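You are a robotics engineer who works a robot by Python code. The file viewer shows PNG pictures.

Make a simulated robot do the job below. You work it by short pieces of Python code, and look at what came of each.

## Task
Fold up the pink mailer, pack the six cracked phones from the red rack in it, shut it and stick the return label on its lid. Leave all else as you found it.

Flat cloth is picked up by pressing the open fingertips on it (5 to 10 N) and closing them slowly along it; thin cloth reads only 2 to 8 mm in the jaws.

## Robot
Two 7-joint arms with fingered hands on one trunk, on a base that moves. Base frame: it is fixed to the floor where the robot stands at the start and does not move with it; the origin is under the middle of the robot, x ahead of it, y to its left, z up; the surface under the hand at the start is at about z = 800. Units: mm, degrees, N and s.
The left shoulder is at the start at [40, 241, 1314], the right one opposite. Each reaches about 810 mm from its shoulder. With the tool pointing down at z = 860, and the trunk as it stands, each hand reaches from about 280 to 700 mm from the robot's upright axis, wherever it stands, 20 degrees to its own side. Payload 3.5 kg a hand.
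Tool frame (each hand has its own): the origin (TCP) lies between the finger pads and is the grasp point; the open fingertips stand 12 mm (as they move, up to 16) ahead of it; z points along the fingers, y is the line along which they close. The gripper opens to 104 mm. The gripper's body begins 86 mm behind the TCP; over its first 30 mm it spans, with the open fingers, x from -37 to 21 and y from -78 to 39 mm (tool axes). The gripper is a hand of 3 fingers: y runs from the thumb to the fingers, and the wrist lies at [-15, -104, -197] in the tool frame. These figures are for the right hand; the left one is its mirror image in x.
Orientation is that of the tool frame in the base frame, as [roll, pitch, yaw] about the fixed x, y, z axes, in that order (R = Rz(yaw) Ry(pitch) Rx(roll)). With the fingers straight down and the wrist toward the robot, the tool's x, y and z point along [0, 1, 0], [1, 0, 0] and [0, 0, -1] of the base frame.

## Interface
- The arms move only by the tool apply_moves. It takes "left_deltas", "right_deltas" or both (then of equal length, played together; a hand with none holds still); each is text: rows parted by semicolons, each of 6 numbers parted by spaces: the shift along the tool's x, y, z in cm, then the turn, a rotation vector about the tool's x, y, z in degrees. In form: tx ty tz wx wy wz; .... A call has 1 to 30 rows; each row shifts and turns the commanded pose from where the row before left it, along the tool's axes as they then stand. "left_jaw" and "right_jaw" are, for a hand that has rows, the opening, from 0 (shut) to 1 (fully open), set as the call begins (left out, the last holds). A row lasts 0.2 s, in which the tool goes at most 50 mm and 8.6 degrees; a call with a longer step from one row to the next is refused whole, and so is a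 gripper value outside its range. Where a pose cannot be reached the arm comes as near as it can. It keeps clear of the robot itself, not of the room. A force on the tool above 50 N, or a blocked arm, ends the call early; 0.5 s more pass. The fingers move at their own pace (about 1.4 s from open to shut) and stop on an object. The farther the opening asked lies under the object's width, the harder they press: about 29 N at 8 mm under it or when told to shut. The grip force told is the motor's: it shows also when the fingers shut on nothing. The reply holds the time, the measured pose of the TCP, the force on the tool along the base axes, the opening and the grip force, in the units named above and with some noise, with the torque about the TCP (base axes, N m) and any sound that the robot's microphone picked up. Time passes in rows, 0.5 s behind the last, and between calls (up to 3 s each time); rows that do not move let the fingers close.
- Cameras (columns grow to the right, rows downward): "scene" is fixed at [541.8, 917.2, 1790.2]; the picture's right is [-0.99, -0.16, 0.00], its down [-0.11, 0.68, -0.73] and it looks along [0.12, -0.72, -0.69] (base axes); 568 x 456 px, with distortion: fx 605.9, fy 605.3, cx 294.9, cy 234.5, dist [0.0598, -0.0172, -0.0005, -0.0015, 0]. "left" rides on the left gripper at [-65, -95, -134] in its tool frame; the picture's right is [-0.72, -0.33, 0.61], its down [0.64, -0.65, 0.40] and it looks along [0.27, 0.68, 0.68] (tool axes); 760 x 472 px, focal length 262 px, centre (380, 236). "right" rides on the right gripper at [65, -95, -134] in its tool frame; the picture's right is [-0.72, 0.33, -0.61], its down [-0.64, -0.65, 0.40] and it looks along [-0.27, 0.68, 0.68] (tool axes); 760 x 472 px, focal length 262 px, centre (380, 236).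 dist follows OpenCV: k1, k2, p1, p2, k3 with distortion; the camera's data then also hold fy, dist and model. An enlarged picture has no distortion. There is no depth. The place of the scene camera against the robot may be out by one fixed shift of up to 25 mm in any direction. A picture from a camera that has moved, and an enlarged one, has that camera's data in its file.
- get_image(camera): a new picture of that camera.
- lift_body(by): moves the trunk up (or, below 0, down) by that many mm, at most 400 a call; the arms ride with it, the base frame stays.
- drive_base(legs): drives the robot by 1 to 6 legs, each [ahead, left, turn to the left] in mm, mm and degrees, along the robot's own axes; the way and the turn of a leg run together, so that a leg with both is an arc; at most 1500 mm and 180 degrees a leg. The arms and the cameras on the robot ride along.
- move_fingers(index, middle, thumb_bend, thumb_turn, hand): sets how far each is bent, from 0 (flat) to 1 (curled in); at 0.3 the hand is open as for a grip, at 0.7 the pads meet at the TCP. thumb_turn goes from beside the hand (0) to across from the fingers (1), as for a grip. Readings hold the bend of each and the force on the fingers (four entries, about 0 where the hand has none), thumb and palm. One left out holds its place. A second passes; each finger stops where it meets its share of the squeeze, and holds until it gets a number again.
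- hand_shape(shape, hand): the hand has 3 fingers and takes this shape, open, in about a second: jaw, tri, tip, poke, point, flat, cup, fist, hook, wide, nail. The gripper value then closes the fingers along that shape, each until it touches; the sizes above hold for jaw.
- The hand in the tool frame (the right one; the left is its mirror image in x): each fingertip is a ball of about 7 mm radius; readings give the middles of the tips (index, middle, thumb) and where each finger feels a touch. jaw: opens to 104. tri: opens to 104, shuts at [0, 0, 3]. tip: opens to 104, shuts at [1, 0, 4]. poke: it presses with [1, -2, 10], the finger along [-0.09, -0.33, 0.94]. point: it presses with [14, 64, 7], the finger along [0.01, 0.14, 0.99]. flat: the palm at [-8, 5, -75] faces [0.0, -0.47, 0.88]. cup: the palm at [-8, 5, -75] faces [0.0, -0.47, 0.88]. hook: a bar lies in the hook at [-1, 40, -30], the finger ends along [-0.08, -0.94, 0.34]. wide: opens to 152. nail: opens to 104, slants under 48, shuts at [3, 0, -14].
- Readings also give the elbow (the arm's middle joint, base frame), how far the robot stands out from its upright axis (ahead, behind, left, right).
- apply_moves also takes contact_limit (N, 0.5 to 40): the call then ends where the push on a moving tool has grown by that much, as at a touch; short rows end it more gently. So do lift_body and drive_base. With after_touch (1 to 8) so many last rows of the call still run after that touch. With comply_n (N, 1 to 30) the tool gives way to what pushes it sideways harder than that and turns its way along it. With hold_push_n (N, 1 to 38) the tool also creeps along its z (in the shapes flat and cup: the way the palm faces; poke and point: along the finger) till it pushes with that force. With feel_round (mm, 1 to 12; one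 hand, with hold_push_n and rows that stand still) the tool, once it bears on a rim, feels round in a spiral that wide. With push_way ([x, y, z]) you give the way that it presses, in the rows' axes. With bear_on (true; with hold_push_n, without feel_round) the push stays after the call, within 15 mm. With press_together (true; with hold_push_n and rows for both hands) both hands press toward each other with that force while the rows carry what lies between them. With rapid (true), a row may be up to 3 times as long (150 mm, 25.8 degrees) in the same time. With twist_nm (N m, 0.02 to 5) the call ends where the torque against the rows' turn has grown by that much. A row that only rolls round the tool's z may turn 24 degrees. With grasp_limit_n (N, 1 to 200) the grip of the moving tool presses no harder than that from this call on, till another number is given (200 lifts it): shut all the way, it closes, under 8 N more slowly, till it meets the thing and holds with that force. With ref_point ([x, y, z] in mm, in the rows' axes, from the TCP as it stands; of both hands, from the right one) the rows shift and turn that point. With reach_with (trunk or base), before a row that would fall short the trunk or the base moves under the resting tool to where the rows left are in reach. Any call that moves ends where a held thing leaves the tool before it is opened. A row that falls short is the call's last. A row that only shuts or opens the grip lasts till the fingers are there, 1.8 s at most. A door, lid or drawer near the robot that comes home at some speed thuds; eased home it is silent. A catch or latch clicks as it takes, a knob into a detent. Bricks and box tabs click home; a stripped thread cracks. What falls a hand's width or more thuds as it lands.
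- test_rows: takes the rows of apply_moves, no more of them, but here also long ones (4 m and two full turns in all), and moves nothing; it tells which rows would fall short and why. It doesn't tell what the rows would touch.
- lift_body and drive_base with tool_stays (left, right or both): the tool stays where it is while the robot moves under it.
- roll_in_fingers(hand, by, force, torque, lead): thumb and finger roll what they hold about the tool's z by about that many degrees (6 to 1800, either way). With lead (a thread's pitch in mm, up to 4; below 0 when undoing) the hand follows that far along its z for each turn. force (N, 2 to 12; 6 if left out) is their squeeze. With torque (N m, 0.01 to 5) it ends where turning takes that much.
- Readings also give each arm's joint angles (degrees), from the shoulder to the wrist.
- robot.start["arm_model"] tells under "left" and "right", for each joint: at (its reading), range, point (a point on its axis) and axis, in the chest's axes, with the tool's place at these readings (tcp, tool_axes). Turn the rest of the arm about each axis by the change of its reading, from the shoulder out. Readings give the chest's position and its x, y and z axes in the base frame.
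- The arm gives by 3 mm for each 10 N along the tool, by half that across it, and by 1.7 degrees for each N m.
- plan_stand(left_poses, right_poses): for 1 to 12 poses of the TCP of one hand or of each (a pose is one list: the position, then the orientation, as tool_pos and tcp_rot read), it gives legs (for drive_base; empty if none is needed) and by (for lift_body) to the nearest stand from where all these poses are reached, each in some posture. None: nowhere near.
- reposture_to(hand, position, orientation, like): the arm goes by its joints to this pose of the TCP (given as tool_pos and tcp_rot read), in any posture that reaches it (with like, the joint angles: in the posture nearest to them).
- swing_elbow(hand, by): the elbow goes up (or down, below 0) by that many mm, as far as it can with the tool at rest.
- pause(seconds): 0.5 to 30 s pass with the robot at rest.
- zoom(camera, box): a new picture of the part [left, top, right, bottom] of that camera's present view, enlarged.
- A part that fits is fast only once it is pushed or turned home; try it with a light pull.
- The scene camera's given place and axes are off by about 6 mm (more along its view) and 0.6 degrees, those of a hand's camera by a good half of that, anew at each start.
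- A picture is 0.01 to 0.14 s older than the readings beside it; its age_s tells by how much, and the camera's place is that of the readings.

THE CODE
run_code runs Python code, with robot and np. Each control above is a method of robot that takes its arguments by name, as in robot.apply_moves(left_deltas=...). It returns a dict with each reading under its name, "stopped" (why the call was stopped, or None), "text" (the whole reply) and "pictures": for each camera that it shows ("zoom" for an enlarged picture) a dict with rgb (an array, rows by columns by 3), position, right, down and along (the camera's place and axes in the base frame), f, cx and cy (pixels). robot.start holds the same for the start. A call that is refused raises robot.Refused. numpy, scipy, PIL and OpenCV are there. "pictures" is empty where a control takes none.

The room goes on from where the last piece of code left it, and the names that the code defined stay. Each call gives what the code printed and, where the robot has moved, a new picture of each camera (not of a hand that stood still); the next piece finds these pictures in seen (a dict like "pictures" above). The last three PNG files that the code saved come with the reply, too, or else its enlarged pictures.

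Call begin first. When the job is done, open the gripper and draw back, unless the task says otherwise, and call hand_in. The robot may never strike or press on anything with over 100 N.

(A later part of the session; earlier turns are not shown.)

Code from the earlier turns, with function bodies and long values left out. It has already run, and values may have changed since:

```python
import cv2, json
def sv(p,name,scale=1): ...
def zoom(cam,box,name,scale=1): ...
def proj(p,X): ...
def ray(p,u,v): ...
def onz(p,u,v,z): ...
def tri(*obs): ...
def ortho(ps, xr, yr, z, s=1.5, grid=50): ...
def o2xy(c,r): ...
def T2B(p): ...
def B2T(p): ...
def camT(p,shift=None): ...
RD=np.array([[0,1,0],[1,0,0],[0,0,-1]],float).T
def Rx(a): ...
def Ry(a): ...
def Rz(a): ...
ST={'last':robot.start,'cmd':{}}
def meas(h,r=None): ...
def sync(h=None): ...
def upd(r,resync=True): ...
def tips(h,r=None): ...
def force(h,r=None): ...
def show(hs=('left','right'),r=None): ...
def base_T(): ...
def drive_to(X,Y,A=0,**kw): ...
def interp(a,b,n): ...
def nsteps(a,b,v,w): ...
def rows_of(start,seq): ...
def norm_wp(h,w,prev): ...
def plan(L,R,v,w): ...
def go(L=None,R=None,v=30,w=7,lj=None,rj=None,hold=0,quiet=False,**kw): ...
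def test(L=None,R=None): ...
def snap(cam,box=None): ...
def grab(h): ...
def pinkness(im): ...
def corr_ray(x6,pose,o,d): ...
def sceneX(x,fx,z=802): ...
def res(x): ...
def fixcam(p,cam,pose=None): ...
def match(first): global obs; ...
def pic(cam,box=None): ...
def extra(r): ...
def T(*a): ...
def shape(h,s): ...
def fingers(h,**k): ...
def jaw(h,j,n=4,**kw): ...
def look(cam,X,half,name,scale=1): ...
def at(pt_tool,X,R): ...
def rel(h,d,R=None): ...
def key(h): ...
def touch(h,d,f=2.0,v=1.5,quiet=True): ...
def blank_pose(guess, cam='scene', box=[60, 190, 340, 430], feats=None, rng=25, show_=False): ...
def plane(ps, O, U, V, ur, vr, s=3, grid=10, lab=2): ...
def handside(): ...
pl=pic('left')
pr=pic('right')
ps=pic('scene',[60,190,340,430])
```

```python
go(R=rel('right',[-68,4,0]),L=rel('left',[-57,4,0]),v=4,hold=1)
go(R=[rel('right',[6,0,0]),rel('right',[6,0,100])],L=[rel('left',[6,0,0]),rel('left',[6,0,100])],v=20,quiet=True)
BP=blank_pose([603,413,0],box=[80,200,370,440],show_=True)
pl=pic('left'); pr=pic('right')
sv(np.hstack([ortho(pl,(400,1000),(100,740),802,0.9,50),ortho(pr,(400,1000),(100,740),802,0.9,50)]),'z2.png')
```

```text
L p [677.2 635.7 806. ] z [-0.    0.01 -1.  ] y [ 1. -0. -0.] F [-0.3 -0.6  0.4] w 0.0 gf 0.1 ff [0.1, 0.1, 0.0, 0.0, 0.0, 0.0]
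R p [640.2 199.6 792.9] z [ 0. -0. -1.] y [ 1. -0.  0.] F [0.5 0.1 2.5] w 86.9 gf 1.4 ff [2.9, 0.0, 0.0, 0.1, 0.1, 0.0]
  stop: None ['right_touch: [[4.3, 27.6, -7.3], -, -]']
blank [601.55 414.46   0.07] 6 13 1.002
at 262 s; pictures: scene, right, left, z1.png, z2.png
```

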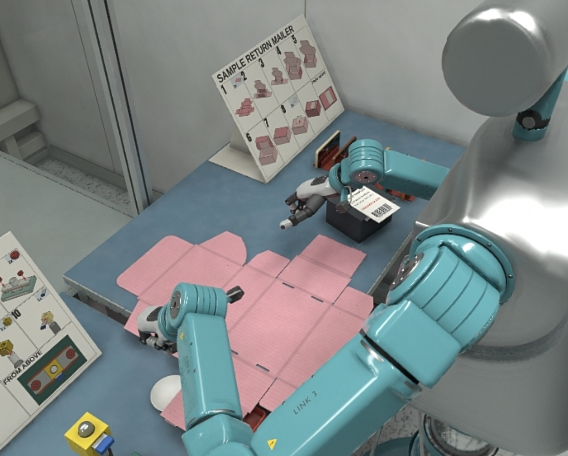

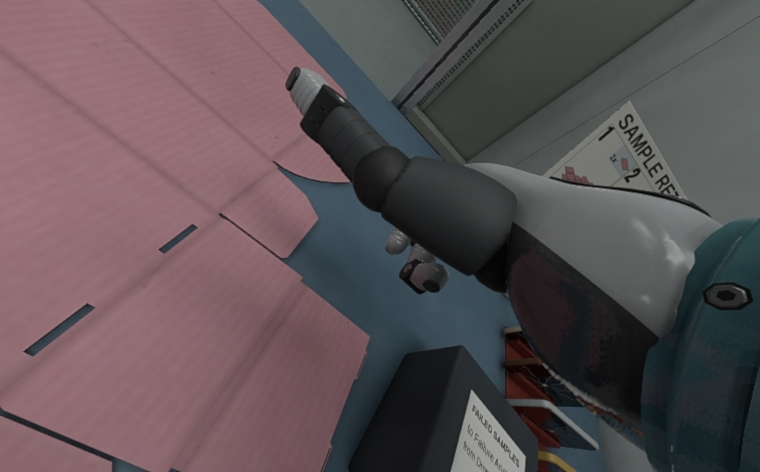

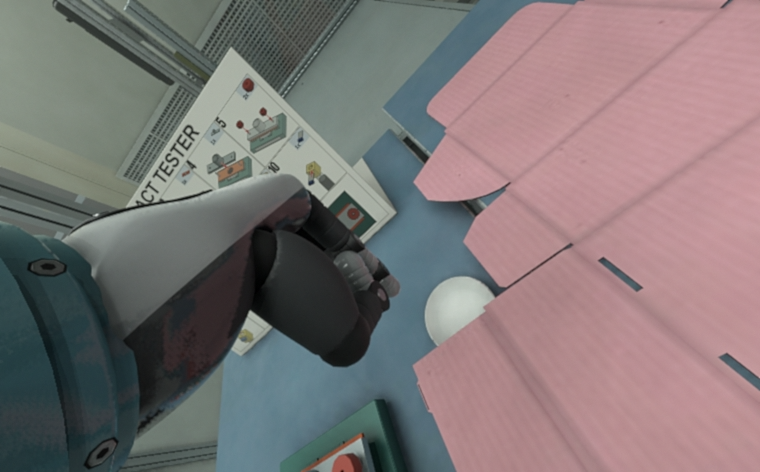

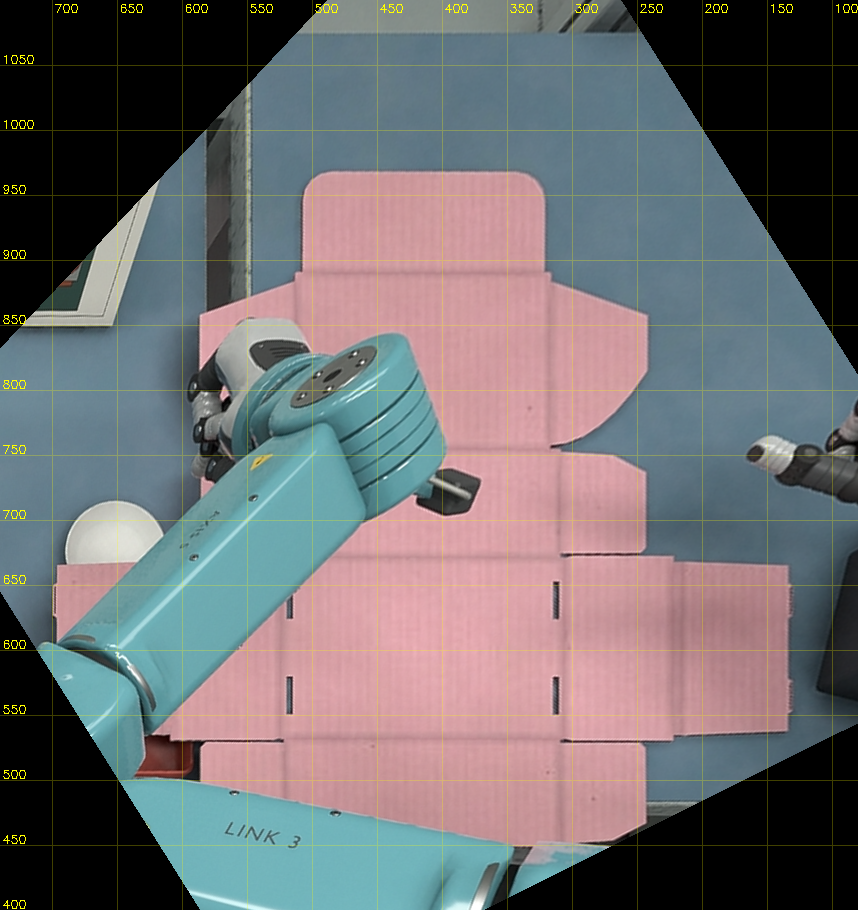

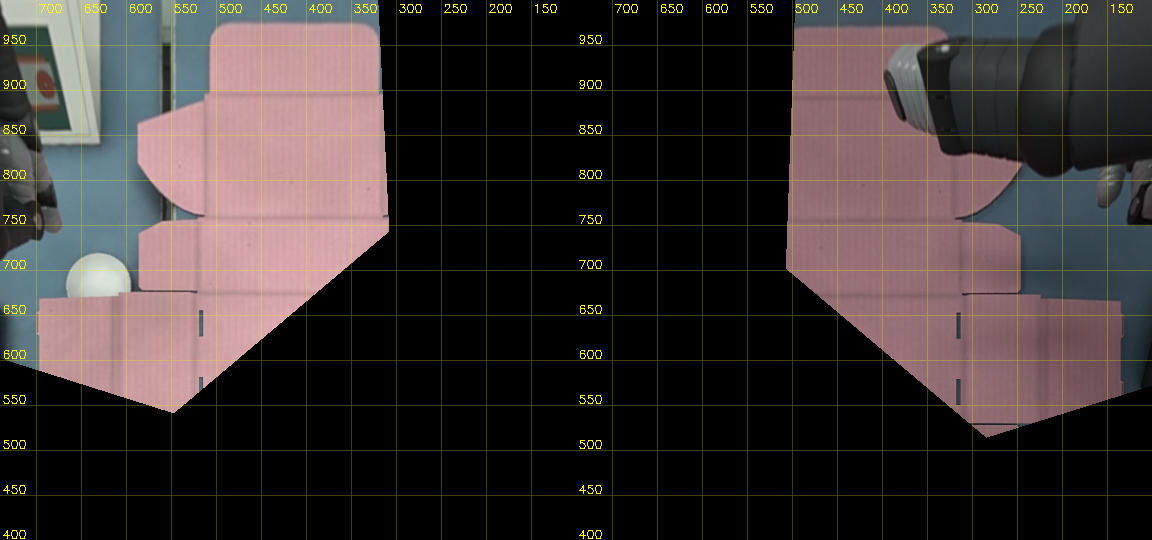

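```python
def box_model(B,A):
    # B=(X,Y,deg[,z]); A: hinge angles
    g=lambda k:A.get(k,0.0)
    O=np.array([B[0],B[1],B[3] if len(B)>3 else 801.0]); Rb=Rz(B[2]); ex,ey,ez=Rb.T
    P={}; F={}
    def bend(d,n,a):
        c,s=np.cos(np.radians(a)),np.sin(np.radians(a)); return c*d+s*n, -s*d+c*n
    def poly(o,u,v,pts): return np.array([o+u*x+v*y for x,y in pts])
    P['base']=poly(O,ex,ey,[(-70.5,-107.5),(70.5,-107.5),(70.5,107.5),(-70.5,107.5)])
    for nm,sg in (('f',-1),('b',1)):
        o=O+ex*sg*70.5; d,n=bend(ex*sg,ez,g(nm)); F[nm]=(o,d,n,ey)
        P[nm]=poly(o,d,ey,[(0,-106),(83,-106),(83,106),(0,106)])
        for sn,s2 in (('l',1),('r',-1)):
            e,ne=bend(ey*s2,n,g(nm+sn)); F[nm+sn]=(o+ey*s2*106,e,ne,d)
            P[nm+sn]=poly(o+ey*s2*106,d,e,[(3,0),(3,60),(7,64.5),(65,64.5),(78,40),(80.5,0)])
    o,d,n,_=F['b']; o=o+d*83; d,n=bend(d,n,g('lid')); F['lid']=(o,d,n,ey)
    P['lid']=poly(o,d,ey,[(0,-98),(136,-98),(136,98),(0,98)])
    for sn,s2 in (('l',1),('r',-1)):
        e,ne=bend(ey*s2,n,g('d'+sn)); F['d'+sn]=(o+ey*s2*98,e,ne,d)
        P['d'+sn]=poly(o+ey*s2*98,d,e,[(2,0),(4,12),(12,30),(31,53),(59,74),(102,74),(129,0)])
    o=o+d*136; d,n=bend(d,n,g('t')); F['t']=(o,d,n,ey)
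    P['t']=poly(o,d,ey,[(0,-93),(56,-93),(71,-86),(78,-70),(78,70),(71,86),(56,93),(0,93)])
    for sn,s2 in (('l',1),('r',-1)):
        o=O+ey*s2*107.5; d,n=bend(ey*s2,ez,g('s'+sn)); F['s'+sn]=(o,d,n,ex)
        P['s'+sn]=poly(o,d,ex,[(0,-71),(86,-71),(86,71),(0,71)])
        o=o+d*86; d,n=bend(d,n,g('i'+sn)/2); o=o+d*6.5; d,n=bend(d,n,g('i'+sn)/2); F['i'+sn]=(o,d,n,ex)
        P['i'+sn]=poly(o,d,ex,[(0,-67),(81,-64),(81,64),(0,67)])
    return P,F
def overlay(p,B,A,name,scale=1,keys=None,pts=None):
    im=np.asarray(p['rgb']).astype(np.uint8); im=cv2.resize(im,None,fx=scale,fy=scale,interpolation=cv2.INTER_CUBIC); o=im.copy()
    P,_=box_model(B,A)
    for k,v in P.items():
        if keys and k not in keys: continue
        for i in range(len(v)):
            s=np.linspace(v[i],v[(i+1)%len(v)],12); s=s[(s-p['position'])@p['along']>25]
            if len(s)<2: continue
            uv=np.clip((proj(p,s)+0.5)*scale-0.5,-5000,5000)
            cv2.polylines(o,[(uv*16).astype(np.int32)],False,(0,255,0),1,cv2.LINE_AA,4)
    for X in (pts if pts is not None else []):
        uv=proj(p,X)*scale; cv2.circle(o,(int(uv[0]),int(uv[1])),3,(255,255,0),-1)
    im=cv2.addWeighted(im,0.4,o,0.6,0)
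    if name: sv(im,name)
    return im
def elbows(): print('elbows',B2T(ST['last']['left_elbow']).round(0),B2T(ST['last']['right_elbow']).round(0))
B=[601.5,414.5,0.0]; A={}
drive_to(125,370,0)
shape('left','jaw'); 
go(L=([650,452,880],Rz(-80)@Ry(-1.5)@RD),R=([500,300,900],RD),quiet=True); elbows()
go(L=[650,452,825],v=20,quiet=True)
touch('left',[0,0,-20]); go(L=rel('left',[0,0,-3.5]),v=1,hold=3)
shape('right','nail'); jaw('right',0.44,8); fingers('right',index=1.0); upd(robot.pause(seconds=1.5),False); print(ST['last']['right_fingertips'])
THB=np.array(ST['last']['right_fingertips'][2]); RF=Ry(-12)@RD
go(R=at(THB,[425,350,850],RF),quiet=True)
go(R=at(THB,[425,350,790],RF),v=10,quiet=True)
go(R=at(THB,[459,350,790],RF),v=4,contact_limit=3); print(tips('right')); elbows()
```

```text
base [128.22 370.76   0.25] None []
elbows [ 406.  698. 1113.] [232.  87. 980.]
L p [648.8 451.8 813.8] z [ 0.   -0.02 -1.  ] y [ 0.17 -0.98  0.02] F [0.3 0.  1. ] w 103.9 gf 0.0 ff [0.0, 0.5, 0.0, 0.0, 0.4, 0.0]
  stop: stopped in row 10 (left hand): the force on the tool changed by as much as was asked; the commanded pose now lies on the row's line, as far along as the tool got ['left_touch: [-, [8.6, 61.4, 12.4], [-0.3, -60.3, 8.9]]']
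L p [649.3 452.3 812. ] z [ 0.   -0.03 -1.  ] y [ 0.17 -0.98  0.03] F [-1.5  0.8  6.6] w 97.6 gf 0.0 ff [0.1, 4.3, 0.0, 0.0, 1.6, 0.0]
  stop: None ['left_touch: [-, [10.6, 62.5, 11.4], [-0.5, -60.0, 8.3]]']
[[5.1, -5.8, -57.0], [-9.1, -4.2, -46.9], [1.4, -30.9, -15.3]]
R p [493.2 348.2 782. ] z [ 0.21 -0.   -0.98] y [ 0.98 -0.    0.21] F [ 0.2 -0.1 -1.2] w 34.6 gf 0.2 ff [0.0, 0.1, 0.1, 0.0, 0.0, 0.0]
  stop: None ['left_touch: [-, [9.8, 61.1, 11.7], [-2.4, -61.3, 9.5]]']
[[475.64 353.49 836.53]
 [479.27 339.24 827.03]
 [459.75 349.67 790.54]]
elbows [ 403.  670. 1091.] [197. 103. 976.]
at 286 s; pictures: scene, right, left
```

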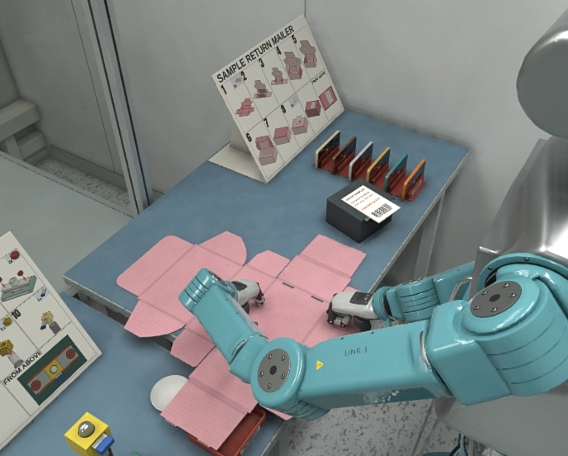

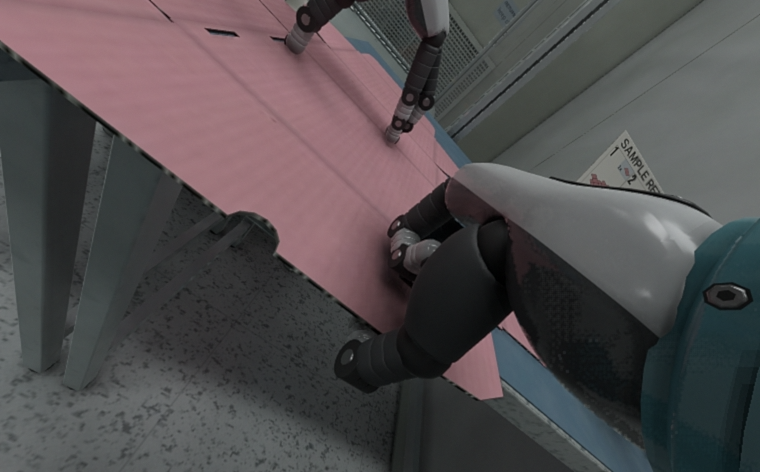

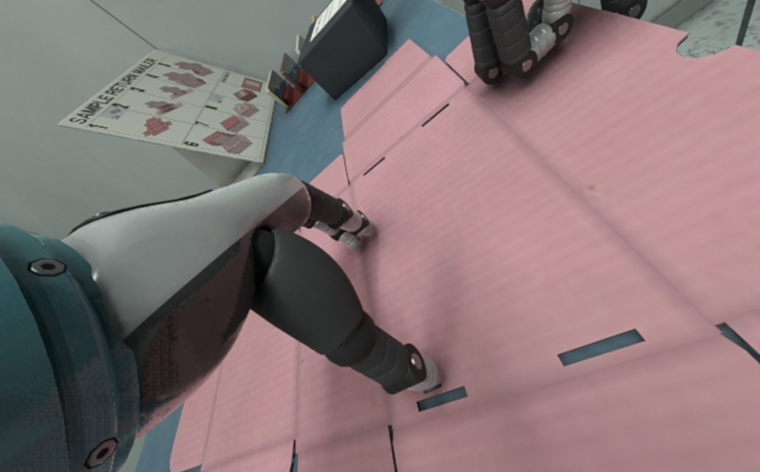

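```python
go(L=[rel('left',[0,0,12]),rel('left',[-42,-8,12]),rel('left',[-42,-8,-1])],v=6,hold=2)
def fw(th,r=71,off=8.0,Y=350):
    t=np.radians(th); d=np.array([-np.cos(t),0,np.sin(t)]); n=np.array([np.sin(t),0,np.cos(t)])
    return np.array([B[0]-70.5,Y,801])+d*r-n*off
th0=0
for th in (5,12,20,30,45,60):
    go(R=[at(THB,fw(t),RF) for t in np.linspace(th0,th,4)[1:]],v=5,hold=3,quiet=True); th0=th
    print(th,force('right').round(1),ST['last']['right_finger forces'],ST['last']['left_finger forces'])
overlay(pic('right'),B,{'f':60},'z1.png',1.3);
```

```text
L p [608.8 443.7 812.1] z [ 0.01 -0.03 -1.  ] y [ 0.17 -0.98  0.03] F [-1.2  2.4  6.7] w 101.8 gf 0.1 ff [0.0, 4.6, 0.0, 0.0, 2.0, 0.1]
  stop: None ['left_touch: [-, [9.9, 62.5, 12.5], [0.7, -59.6, 8.1]]']
5 [ 0.7 -0.2 -0.8] [0.1, 0.0, 0.0, 0.0, 1.2, 0.1] [0.0, 5.3, 0.0, 0.1, 0.3, 0.0]
12 [ 0.7 -1.1 -0.6] [0.1, 0.0, 0.1, 0.0, 1.7, 0.0] [0.0, 3.8, 0.1, 0.0, 2.8, 0.0]
20 [ 0.1 -1.1 -2. ] [0.0, 0.1, 0.1, 0.0, 2.9, 0.0] [0.0, 4.2, 0.2, 0.0, 4.6, 0.0]
30 [-0.9 -1.1 -4.2] [0.0, 0.0, 0.0, 0.0, 3.7, 0.0] [0.0, 3.8, 0.0, 0.0, 6.4, 0.0]
45 [-3.  -1.5 -3. ] [0.0, 0.0, 0.0, 0.0, 3.8, 0.0] [0.0, 4.3, 0.1, 0.1, 6.1, 0.0]
60 [-1.7 -1.  -3.6] [0.0, 0.1, 0.0, 0.0, 3.7, 0.1] [0.0, 3.1, 0.1, 0.0, 6.9, 0.0]
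at 302 s; pictures: scene, right, left, z1.png
```

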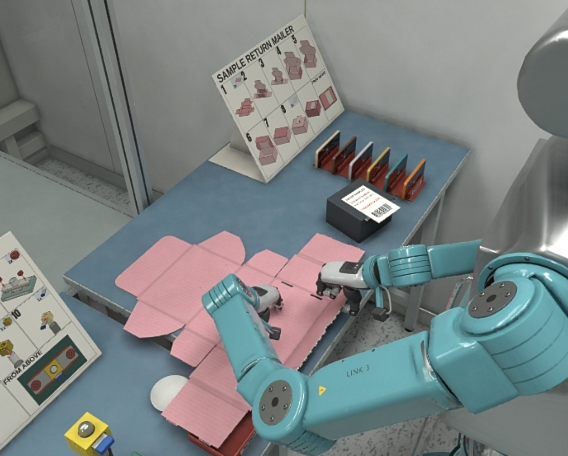

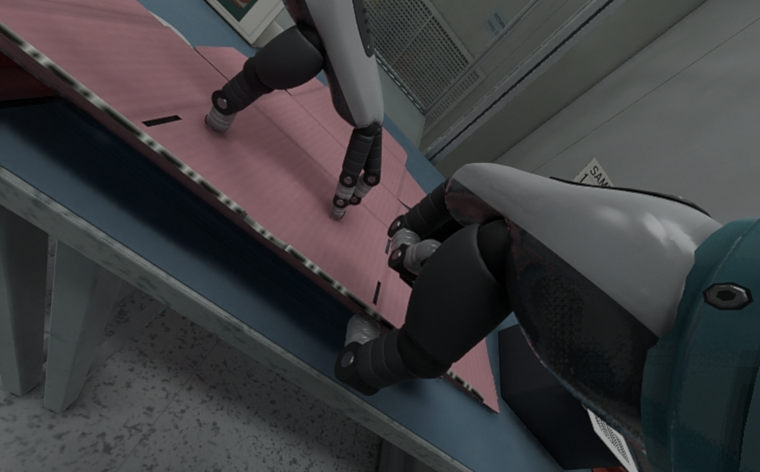

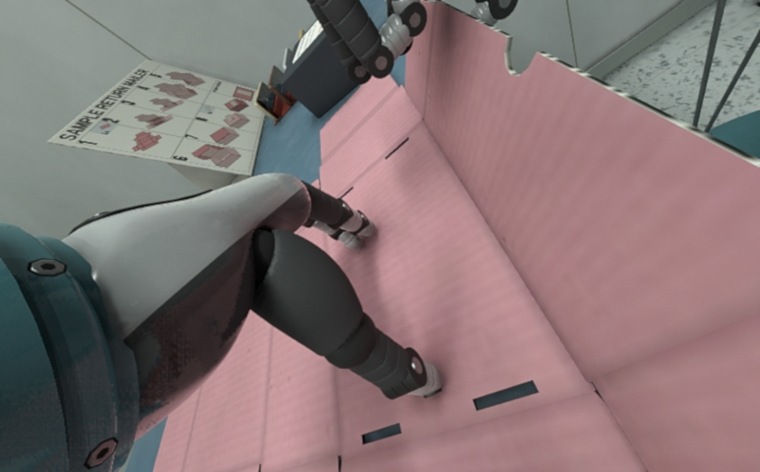

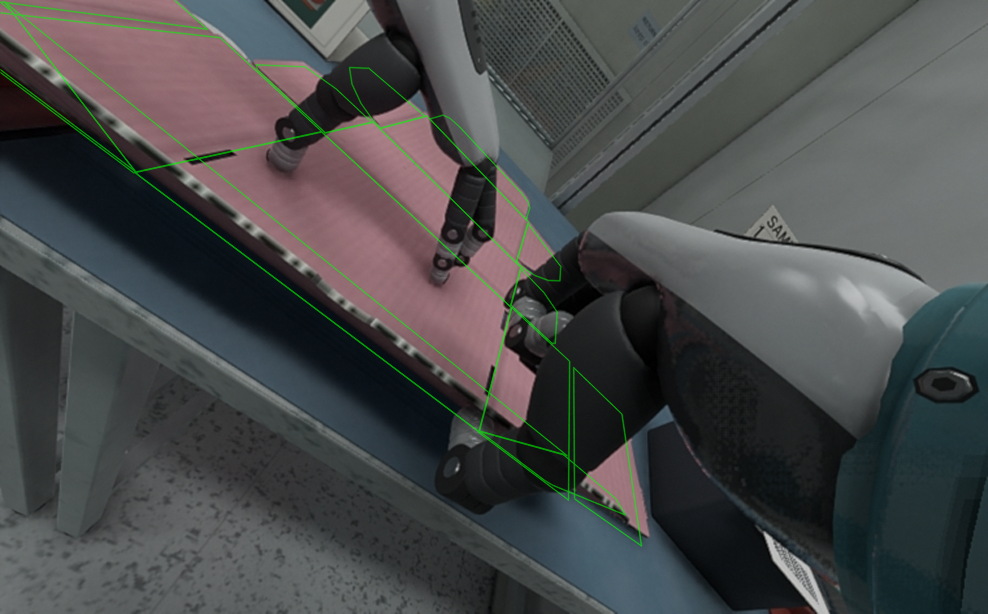

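```python
go(L=rel('left',[0,0,-2]),v=1,hold=2)
for th in (75,90,105):
    go(R=[at(THB,fw(t),RF) for t in np.linspace(th0,th,4)[1:]],v=5,hold=3,quiet=True); th0=th
    print(th,force('right').round(1),ST['last']['right_finger forces'],ST['last']['left_finger forces'],tips('right')[2],fw(th))
a=overlay(pic('left'),B,{'f':105},None,1,keys=['f','base','fl','fr'])
for th in (95,85,78,70,60):
    go(R=[at(THB,fw(t),RF) for t in np.linspace(th0,th,3)[1:]],v=5,hold=3,quiet=True); th0=th
    print(th,force('right').round(1),ST['last']['right_finger forces'],ST['last']['left_finger forces'])
b=overlay(pic('left'),B,{'f':77},None,1,keys=['f','base','fl','fr'])
sv(np.vstack([a,b]),'z1.png')
```

```text
L p [608.5 444.1 812.9] z [ 0.01 -0.03 -1.  ] y [ 0.18 -0.98  0.03] F [-0.1  0.8 11.5] w 95.1 gf 0.0 ff [0.1, 5.7, 0.1, 0.1, 5.7, 0.0]
  stop: None ['left_touch: [-, [9.0, 62.6, 11.0], [-3.1, -62.8, 7.9]]', 'right_touch: [-, -, [0.5, -26.7, -15.9]]']
75 [-3.   0.1 -1.3] [0.0, 0.0, 0.0, 0.0, 3.1, 0.0] [0.0, 6.0, 0.1, 0.1, 5.1, 0.0] [502.81 348.04 866.05] [504.9  350.   867.51]
90 [-3.6 -0.1 -1.5] [0.0, 0.0, 0.0, 0.0, 3.0, 0.0] [0.0, 4.9, 0.0, 0.0, 5.7, 0.0] [521.43 349.47 871.51] [523. 350. 872.]
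105 [-3.3 -1.4 -0.7] [0.1, 0.0, 0.0, 0.0, 3.2, 0.0] [0.0, 5.9, 0.1, 0.0, 5.2, 0.1] [539.74 347.8  869.9 ] [541.65 350.   871.65]
95 [-1.3 -1.1 -0.5] [0.0, 0.0, 0.0, 0.1, 2.0, 0.0] [0.0, 4.6, 0.1, 0.0, 6.2, 0.0]
85 [-0.2 -0.5  1. ] [0.0, 0.0, 0.0, 0.1, 0.7, 0.0] [0.0, 5.8, 0.0, 0.0, 5.5, 0.0]
78 [-0.9  0.5 -0.8] [0.0, 0.1, 0.0, 0.1, 0.4, 0.0] [0.0, 6.1, 0.1, 0.0, 5.1, 0.0]
70 [-0.5 -0.2  0.6] [0.0, 0.0, 0.0, 0.1, 0.1, 0.1] [0.0, 5.7, 0.0, 0.1, 5.4, 0.0]
60 [0.1 0.4 0.7] [0.0, 0.0, 0.0, 0.0, 0.0, 0.1] [0.0, 5.5, 0.1, 0.0, 6.0, 0.0]
at 322 s; pictures: scene, z1.png
```

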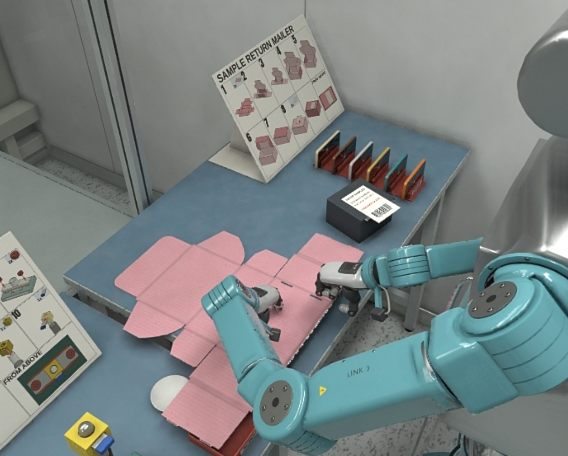

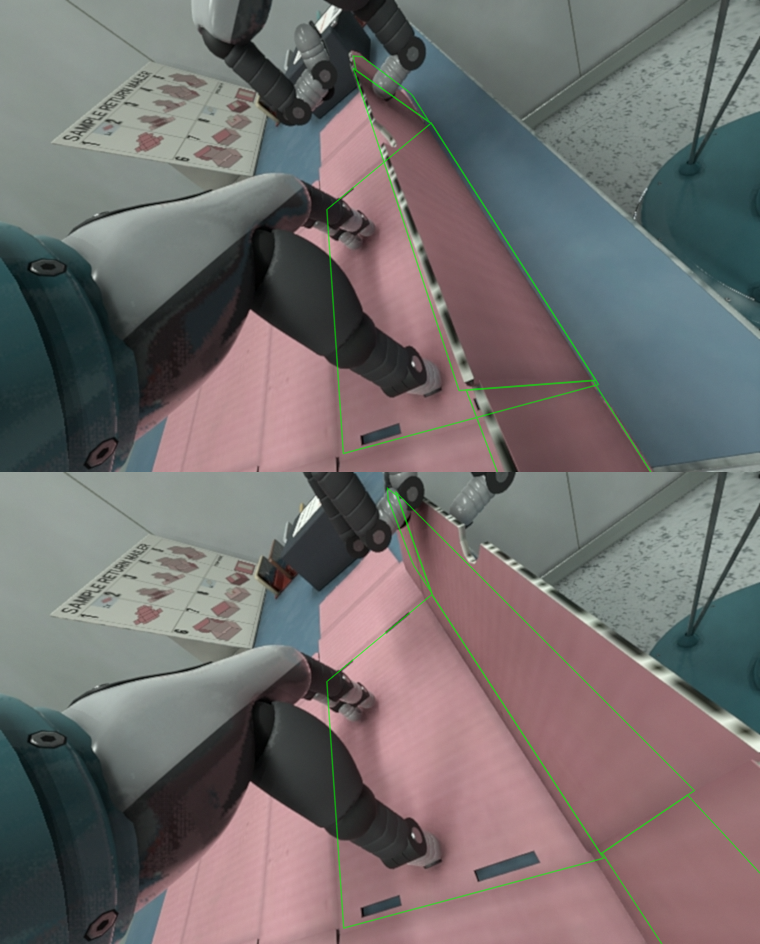

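```python
def ang_edge(p,uv,keyname,panel,i0,i1,A0,lo=-20,hi=185):
    # angle of hinge 'keyname' at which the model edge i0-i1 of 'panel' passes through pixel uv
    o,d=ray(p,*uv); best=[]
    for a in np.arange(lo,hi,0.25):
        P,_=box_model(B,{**A0,keyname:a}); e0,e1=P[panel][i0],P[panel][i1]
        s=np.linspace(e0,e1,60)-o; best.append((np.min(np.linalg.norm(np.cross(s,d),axis=1)),a))
    return min(best)
def ang_pt(p,uv,keyname,panel,i,A0,lo=-20,hi=185):
    o,d=ray(p,*uv); best=[]
    for a in np.arange(lo,hi,0.25):
        P,_=box_model(B,{**A0,keyname:a}); best.append((round(float(np.linalg.norm(np.cross(P[panel][i]-o,d))),1),a))
    return min(best)
go(R=at(THB,fw(45),RF),v=5,quiet=True)
p0=pic('left'); upd(robot.pause(seconds=20),False); p1=pic('left')
print(ang_edge(p0,(650,180),'f','f',1,2,{}))
sv(np.vstack([overlay(p0,B,{'f':65},None,1,keys=['f','base','fl','fr']),overlay(p1,B,{'f':65},None,1,keys=['f','base','fl','fr'])]),'z1.png')
```

```text
(np.float64(0.34737226750221595), np.float64(67.75))
at 346 s; pictures: scene, right, z1.png
```

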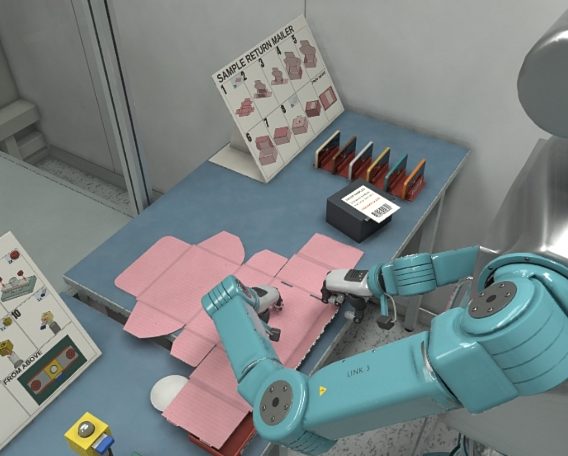

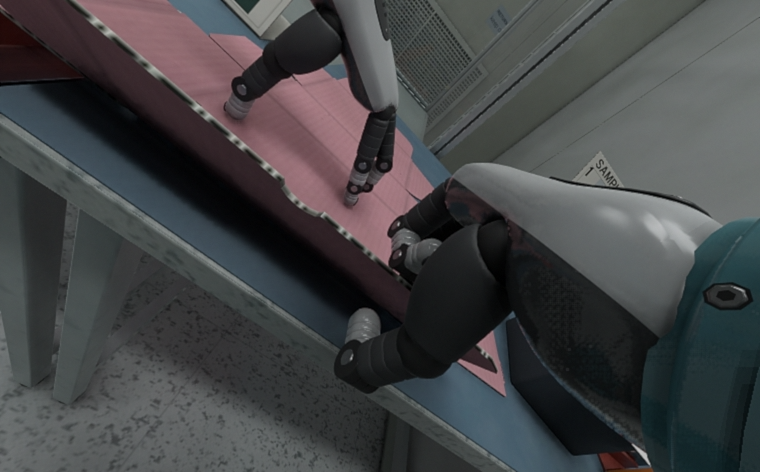

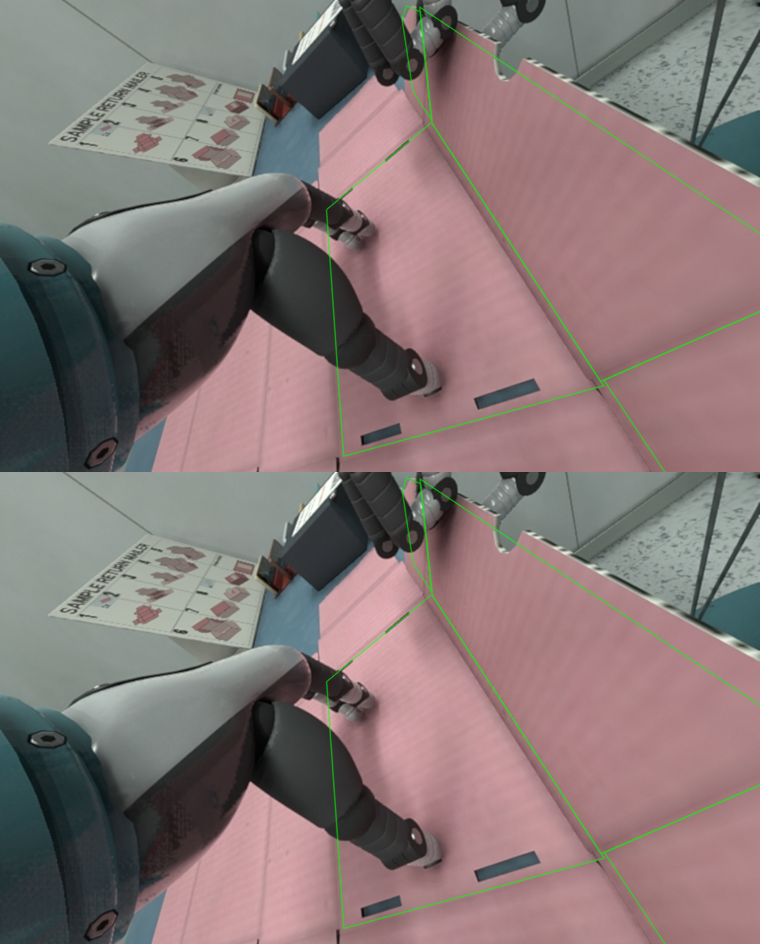

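```python
show('right')
go(R=[at(THB,fw(62),RF),at(THB,fw(62)+[0,0,45],RF)],v=6,hold=3)
p0=pic('left'); upd(robot.pause(seconds=15),False); p1=pic('left')
sv(np.vstack([overlay(p0,B,{'f':70},None,1,keys=['f','base','fl','fr']),overlay(p1,B,{'f':70},None,1,keys=['f','base','fl','fr'])]),'z1.png')
```

```text
R p [510.1 347.3 836.9] z [ 0.21 -0.   -0.98] y [ 0.98 -0.    0.21] F [ 0.1 -1.  -0.1] w 35.5 gf 0.1 ff [0.3, 0.0, 0.0, 0.0, 0.1, 0.0]
  stop: None ['left_touch: [-, [9.2, 62.3, 10.9], [-4.4, -62.4, 7.5]]']
R p [524.4 349.7 896.8] z [ 0.21 -0.   -0.98] y [ 0.98 -0.    0.21] F [ 0.3 -0.5 -0.4] w 35.5 gf 0.1 ff [0.0, 0.1, 0.0, 0.1, 0.0, 0.0]
  stop: None ['left_touch: [-, [8.7, 62.1, 11.1], [-3.7, -63.0, 8.6]]']
at 367 s; pictures: scene, right, z1.png
```

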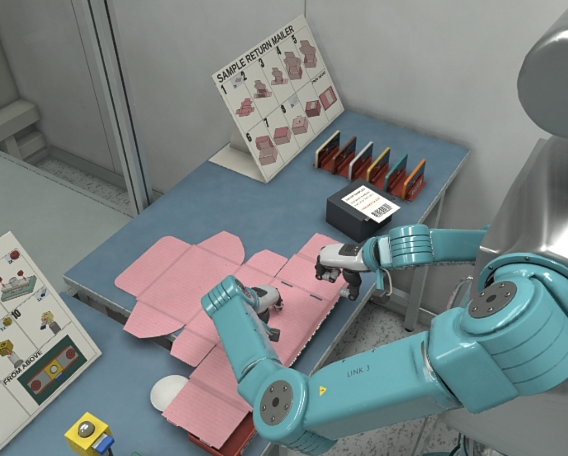

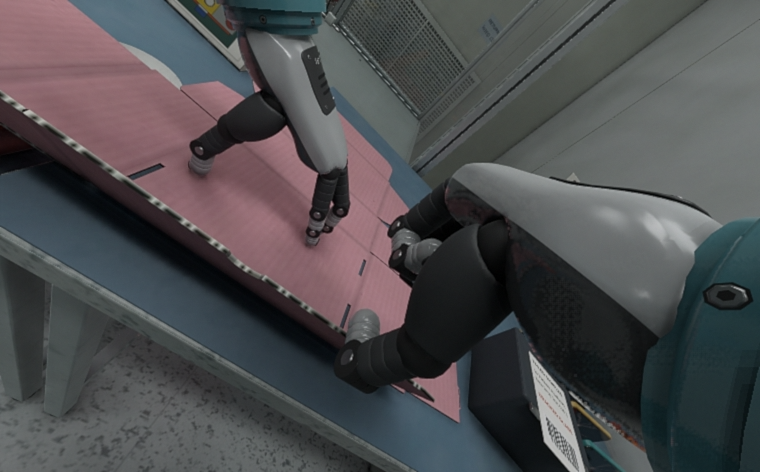

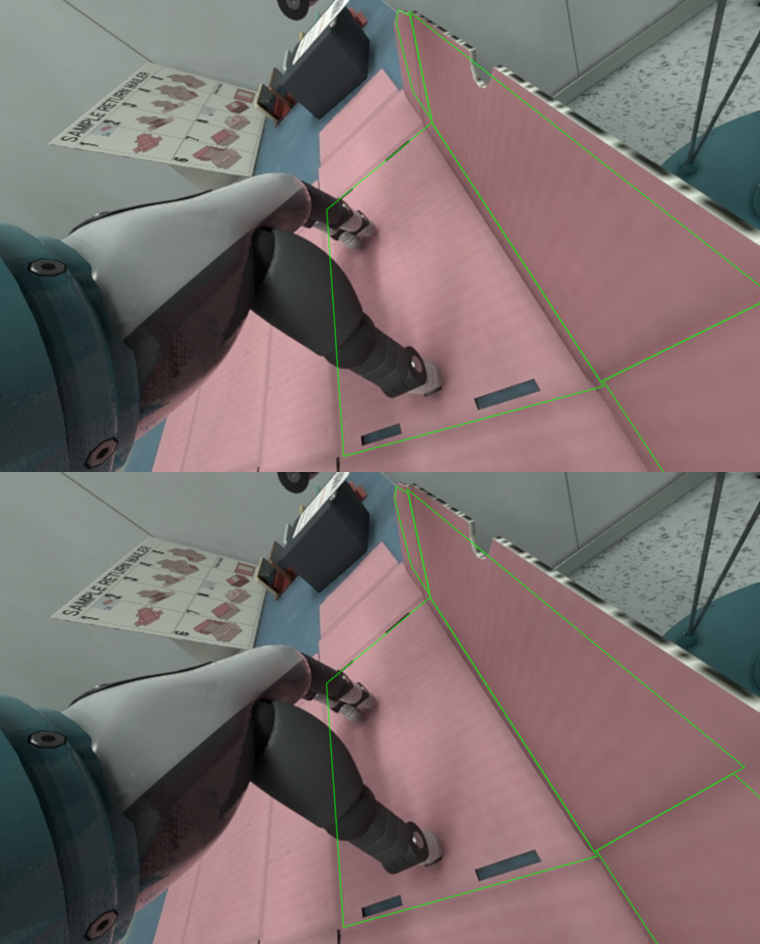

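```python
go(L=[rel('left',[0,0,14]),rel('left',[16,0,14]),rel('left',[16,0,0])],v=6,hold=2)
go(R=[at(THB,fw(62)+[-25,0,45],RF),at(THB,fw(62)+[-25,0,0],RF),at(THB,fw(62),RF)],v=8,quiet=True); th0=62
def bendf(ths):
    global th0
    for th in ths:
        go(R=[at(THB,fw(t),RF) for t in np.linspace(th0,th,max(2,int(abs(th-th0)/5)+1))[1:]],v=6,hold=3,quiet=True); th0=th
        print(th,force('right').round(1),ST['last']['right_finger forces'],ST['last']['left_finger forces'])
bendf([90,105,118,128])
a=overlay(pic('left'),B,{'f':126},None,1,keys=['f','base','fl','fr'])
bendf([110,100,90,80])
go(R=[rel('right',[-8,0,0]),rel('right',[-8,0,50])],v=8,hold=2,quiet=True)
p0=pic('left'); sv(np.vstack([a,overlay(p0,B,{'f':88},None,1,keys=['f','base','fl','fr'])]),'z1.png')
```

```text
L p [625.4 442.9 812.5] z [ 0.01 -0.03 -1.  ] y [ 0.17 -0.98  0.03] F [-1.8  1.9 11.3] w 103.7 gf 0.1 ff [0.1, 7.0, 0.0, 0.0, 3.5, 0.0]
  stop: None ['left_touch: [-, [9.1, 61.3, 12.7], [0.2, -60.0, 8.3]]']
90 [-1.4 -0.7  0.3] [0.0, 0.1, 0.0, 0.0, 1.4, 0.0] [0.0, 6.6, 0.0, 0.1, 3.8, 0.0]
105 [-2.7 -1.  -0.3] [0.0, 0.0, 0.0, 0.0, 2.0, 0.0] [0.0, 5.4, 0.0, 0.1, 4.9, 0.0]
118 [-2.7 -0.6 -0.5] [0.0, 0.1, 0.1, 0.0, 3.0, 0.0] [0.0, 4.3, 0.1, 0.0, 5.8, 0.0]
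128 [-3.3 -1.7  1.1] [0.0, 0.1, 0.0, 0.0, 3.3, 0.0] [0.0, 5.3, 0.0, 0.1, 5.4, 0.0]
110 [-2.  -0.7  0.6] [0.1, 0.0, 0.1, 0.0, 1.2, 0.1] [0.0, 5.3, 0.1, 0.0, 5.3, 0.0]
100 [-0.3  1.9  0.6] [0.1, 0.1, 0.0, 0.0, 0.2, 0.0] [0.0, 4.6, 0.0, 0.0, 6.0, 0.0]
90 [ 1.  -0.8 -0.3] [0.1, 0.0, 0.0, 0.0, 0.0, 0.1] [0.0, 5.4, 0.0, 0.0, 5.4, 0.1]
80 [0.3 0.2 0.1] [0.1, 0.1, 0.0, 0.0, 0.1, 0.0] [0.0, 4.9, 0.0, 0.0, 5.6, 0.0]
at 395 s; pictures: scene, right, left, z1.png
```

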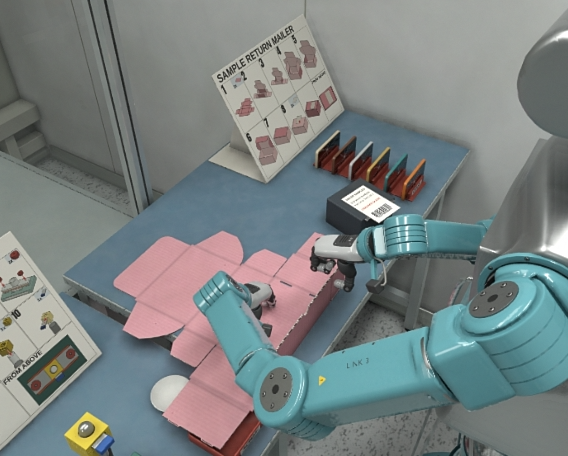

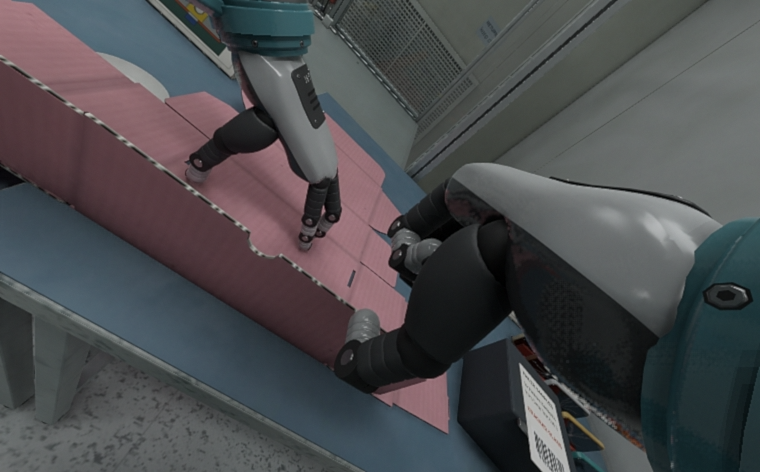

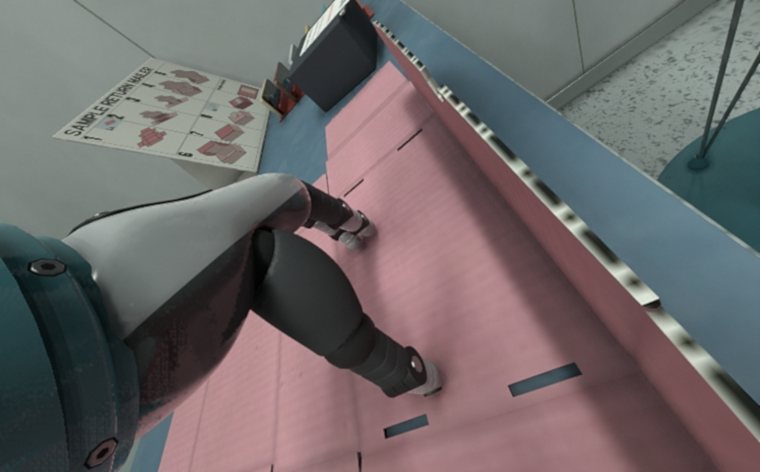

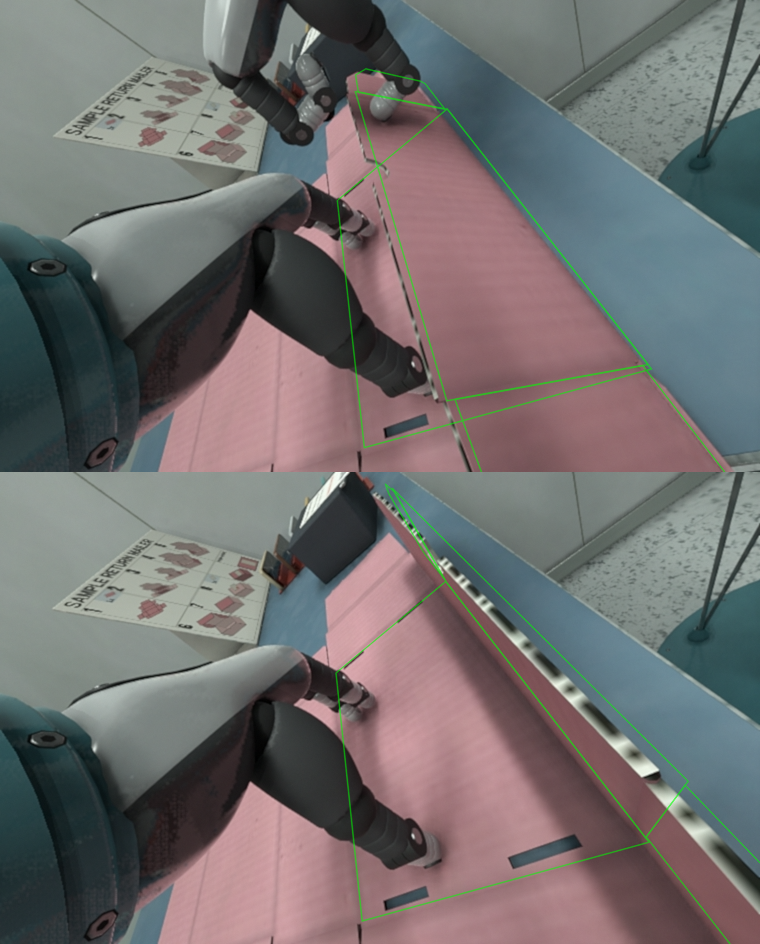

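```python
IDX={0.0:[(11,67,-53),(11,88,-36),(11,97,-24)],0.15:[(9,62,-47),(9,76,-25),(9,78,-7)],0.3:[(9,49,-37),(7,57,-12),(6,59,3)],0.7:[(9,21,-36),(7,12,-10),(6,7,4)],0.85:[(9,25,-31),(6,2,-20),(5,-14,-22)],1.0:[(9,25,-31),(6,0,-35),(5,-7,-56)]}
MID={0.0:[(-11,73,-53),(-11,95,-35),(-11,105,-20)],0.15:[(-11,72,-52),(-11,84,-24),(-11,85,-3)],0.3:[(-11,66,-42),(-11,66,-12),(-11,59,4)],0.7:[(-11,36,-30),(-11,20,-7),(-11,7,4)],0.85:[(-11,32,-30),(-11,4,-20),(-10,-12,-28)],1.0:[(-11,30,-31),(-11,0,-33),(-10,-6,-56)]}
THM={0.0:[(0,-42,-56),(0,-66,-28),(0,-79,-8)],0.3:[(0,-45,-54),(0,-58,-19),(0,-60,2)],0.7:[(0,-30,-51),(0,-16,-18),(0,-8,3)]}
THS={'nail':[(0,-48,-56),(0,-58,-23),(0,-31,-14)],'flat':[(35,5,-80),(42,38,-58),(41,56,-47)],'side':[(55,-35,-95),(88,-36,-88),(107,-30,-80)],'poke':[(0,-46,-54),(3,-22,-27),(6,-3,-42)],'point':[(8,-18,-55),(14,10,-29),(18,30,-26)]}
def tab(Tb,b):
    ks=sorted(Tb); a=np.array([Tb[k] for k in ks],float)
    return np.array([[np.interp(b,ks,a[:,i,j]) for j in range(3)] for i in range(3)])
def hand_spheres(h,cfg):
    bi,bm,bt=cfg; S=[]
    def chain(nm,pts,rs):
        for i in range(len(pts)-1):
            a,b=np.array(pts[i],float),np.array(pts[i+1],float); n=max(2,int(np.linalg.norm(b-a)/6))
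            for t in np.linspace(0,1,n): S.append((nm,*(a+(b-a)*t),rs[i]+(rs[i+1]-rs[i])*t))
    chain('index',[(11,28,-78)]+list(tab(IDX,bi)),[9,8.5,7.5,7]); chain('middle',[(-11,30,-80)]+list(tab(MID,bm)),[9,8.5,7.5,7])
    th=np.array(THS[bt],float) if isinstance(bt,str) else tab(THM,bt)
    chain('thumb',[(3,-28,-95),(np.array([3,-28,-95])+th[0])/2]+list(th),[15,15,11,9,7])
    for x in (-12,0,10): chain('palm',[(x,22,-87),(x-3,-20,-108),(x-6,-52,-125)],[13,16,22])
    chain('wrist',[(-12,-78,-150),(-15,-104,-197)],[42,58])
    chain('cam',[(20,-95,-160),(65,-97,-142),(66,-99,-143)],[12,14,26])
    nm=np.array([s[0] for s in S]); a=np.array([s[1:] for s in S],float)
    if h=='left': a[:,0]*=-1
    return nm,a[:,:3],a[:,3]
def dist_poly(Pts,poly):
    o=poly[0]; u=poly[1]-o; u=u/np.linalg.norm(u); n=np.cross(u,poly[2]-o); n/=np.linalg.norm(n); v=np.cross(n,u)
    q=(Pts-o)@np.array([u,v,n]).T; g=(poly-o)@np.array([u,v]).T
    ins=np.ones(len(Pts),bool); dm=np.full(len(Pts),1e9)
    for i in range(len(g)):
        a,b=g[i],g[(i+1)%len(g)]; e=b-a; w=q[:,:2]-a; ins&=(e[0]*w[:,1]-e[1]*w[:,0])>=-1e-6
        t=np.clip(w@e/(e@e),0,1); dm=np.minimum(dm,np.linalg.norm(w-t[:,None]*e,axis=1))
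    dm[ins]=0; return np.hypot(dm,q[:,2])
def dist_box(Pts,lo,hi): return np.linalg.norm(np.maximum(np.maximum(np.array(lo)-Pts,Pts-np.array(hi)),0),axis=1)
OBS={'table':((484,-400,760),(1077,547,800)),'table2':((484,575,720),(1077,1200,760)),'tray':((503,585,760),(609,703,789)),'dish':((640,595,760),(728,680,788)),
 'tbase':((565,762,760),(667,940,810)),'tower':((575,820,760),(640,880,1065)),'disp':((535,-35,800),(705,112,875)),'rack':((525,-245,800),(825,-85,880)),
 'card':((878,-400,800),(1077,42,1080)),'card2':((872,632,760),(1077,1050,1060))}
def world_sph(h,pose,cfg):
    nm,c,r=hand_spheres(h,cfg); return nm,pose[0]+c@pose[1].T,r
def check(h,pose,cfg,A_,other=None,thr=12,B_=None,skip=(),tag=''):
    nm,c,r=world_sph(h,pose,cfg); P,_=box_model(B_ or B,A_); out=[]
    D={k:dist_poly(c,v)-1-r for k,v in P.items()}; D.update({k:dist_box(c,*v)-r for k,v in OBS.items()})
    if other is not None:
        n2,c2,r2=world_sph('left' if h=='right' else 'right',*other); D['OTHER']=(np.linalg.norm(c[:,None]-c2[None],axis=2)-r2[None]).min(1)-r
    for k,d in D.items():
        if k in skip: continue
        for part in ('index','middle','thumb','palm','wrist','cam'):
            m=d[nm==part].min()
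            if m<thr: out.append('%s/%s %.0f'%(part[:3],k,m))
    print(tag,'; '.join(out)); return out
def Rzy(z,y):
    z=np.array(z,float); z/=np.linalg.norm(z); y=np.array(y,float); y-=z*(y@z); y/=np.linalg.norm(y); return np.array([np.cross(y,z),y,z]).T
A={'f':92}
FMID=np.array([0,59,3.5])
HOLD=at(FMID,[598,435,809],Ry(-4)@RD)
def bw_pose(th,rho,tilt,b=100,r=58,off=8):
    t=np.radians(th); d=np.array([np.cos(t),0,np.sin(t)]); n=np.array([-np.sin(t),0,np.cos(t)])
    X=np.array([B[0]+70.5,B[1]+b,801])+d*r-n*off
    q=np.radians(rho); up=np.array([-np.sin(q),0,np.cos(q)]); dd=np.array([np.cos(q),0,np.sin(q)])
    z=np.array([0,-1,0])*np.cos(np.radians(tilt[0]))-up*np.sin(np.radians(tilt[0]))-dd*np.tan(np.radians(tilt[1]))
    return at([-2.5*-1,59,3.5],X,Rzy(z,-up))
for th,rho,tl,b in [(0,0,(15,0),155),(10,5,(15,0),150),(16,10,(15,0),100),(30,25,(10,0),100),(50,45,(5,5),100),(70,65,(0,10),100),(90,80,(0,15),100),(110,90,(0,15),100),(127,95,(0,15),100)]:
    ps_=bw_pose(th,rho,tl,b); check('left',ps_,(0.3,0.3,0.55),{**A,'b':th},(HOLD,(0.3,0.3,0.3)),tag='L %d w%s'%(th,(ps_[0]+ps_[1]@[15,-104,-197]).round(0)))
for th in (90,110,127,132): check('right',HOLD,(0.3,0.3,0.3),{**A,'b':th},tag='R %d'%th)
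```

```text
L 0 w[ 718.  721. 1002.] ind/bl -6; mid/bl 0; ind/dish 12; mid/dish -3
L 10 w[ 700.  716. 1011.] ind/bl -6; mid/bl -1; ind/table 11; mid/table 10; mid/dish 7
L 16 w[ 681.  666. 1013.] ind/b 0; mid/b -1; ind/bl -7; mid/bl -7; ind/lid 11; ind/dl 11; ind/table 4; mid/table -2
L 30 w[632. 684. 995.] ind/b 1; mid/b -1; ind/bl -9; mid/bl -9; ind/lid 11; ind/dl 12; mid/table 8
L 50 w[591. 700. 970.] ind/b 1; mid/b -1; ind/bl -8; mid/bl -9; ind/lid 11; ind/dl 11
L 70 w[561. 714. 942.] ind/b 1; mid/b -1; ind/bl -9; mid/bl -10; ind/lid 11; ind/dl 10
L 90 w[526. 711. 927.] ind/b 1; mid/b -1; ind/bl -6; mid/bl -9; ind/lid 11; ind/dl 7
L 110 w[497. 711. 898.] ind/b 3; mid/b -3; ind/bl -3; mid/bl -7; ind/dl 7
L 127 w[478. 711. 878.] thu/fl 2; ind/b 4; mid/b -4; ind/bl 2; mid/bl -5; ind/dl 10
R 90 ind/base 0; mid/base -0; pal/f 5; ind/table 2; mid/table 2; thu/table -2
R 110 ind/base 0; mid/base -0; pal/f 5; ind/table 2; mid/table 2; thu/table -2
R 127 ind/base 0; mid/base -0; pal/f 5; ind/table 2; mid/table 2; thu/table -2
R 132 ind/base 0; mid/base -0; pal/f 5; mid/b 7; mid/lid 7; pal/lid 9; wri/t -2; ind/table 2; mid/table 2; thu/table -2
at 395 s; pictures: none, as the robot has not moved
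```

```python
go(L=rel('left',[0,0,160]),R=([520,260,980],RD),quiet=True)
go(L=([620,500,980],Rz(-60)@RD),quiet=True)
drive_to(185,410,0,tool_stays='both'); upd(robot.lift_body(by=-40,tool_stays='both')); show(); elbows(); print(ST['last']['chest position'],ST['last']['stands out'])
shape('right','jaw'); fingers('right',thumb_bend=0.1)
pl=pic('left'); ps=pic('scene',[110,330,230,426]); sv(ps,'z1.png')
WP=[(0,0,(25,0),158),(10,5,(22,0),150),(16,10,(20,0),100),(30,25,(12,0),100),(50,45,(5,5),100),(70,65,(0,10),100),(90,80,(0,15),100),(110,90,(0,15),100),(127,95,(0,15),100)]
r=test(L=[bw_pose(*w) for w in WP]); r=test(R=[HOLD])
```

```text
base [159.99 400.09   0.65] None ['cut short: leg 1']
L p [620.8 499.8 978.5] z [-0.   -0.01 -1.  ] y [ 0.5  -0.87  0.  ] F [-0.1  0.1  0.3] w 99.4 gf 0.0 ff [0.1, 0.0, 0.0, 0.0, 0.0, 0.0]
R p [522.5 260.6 980.2] z [ 0.01 -0.   -1.  ] y [1.   0.   0.01] F [ 0.6 -0.5  0.1] w 35.5 gf 0.2 ff [0.0, 0.0, 0.0, 0.1, 0.0, 0.0]
  stop: None ['right hand out of reach, approached as far as the arm can: row 1']
elbows [ 414.  814. 1125.] [289.  89. 984.]
[328.7, 297.5, 1270.8] [510.0, 240.0, 488.0, 383.0]
every row is in reach
left fingertips at the last pose, as now bent (base frame): [[787.0, 236.0, 861.0], [789.0, 239.0, 844.0], [678.0, 282.0, 845.0]]
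every row is in reach
right fingertips at the last pose, as now bent (base frame): [[716.0, 187.0, 810.0], [710.0, 171.0, 809.0], [589.0, 230.0, 809.0]]
at 405 s; pictures: scene, right, left, z1.png
```

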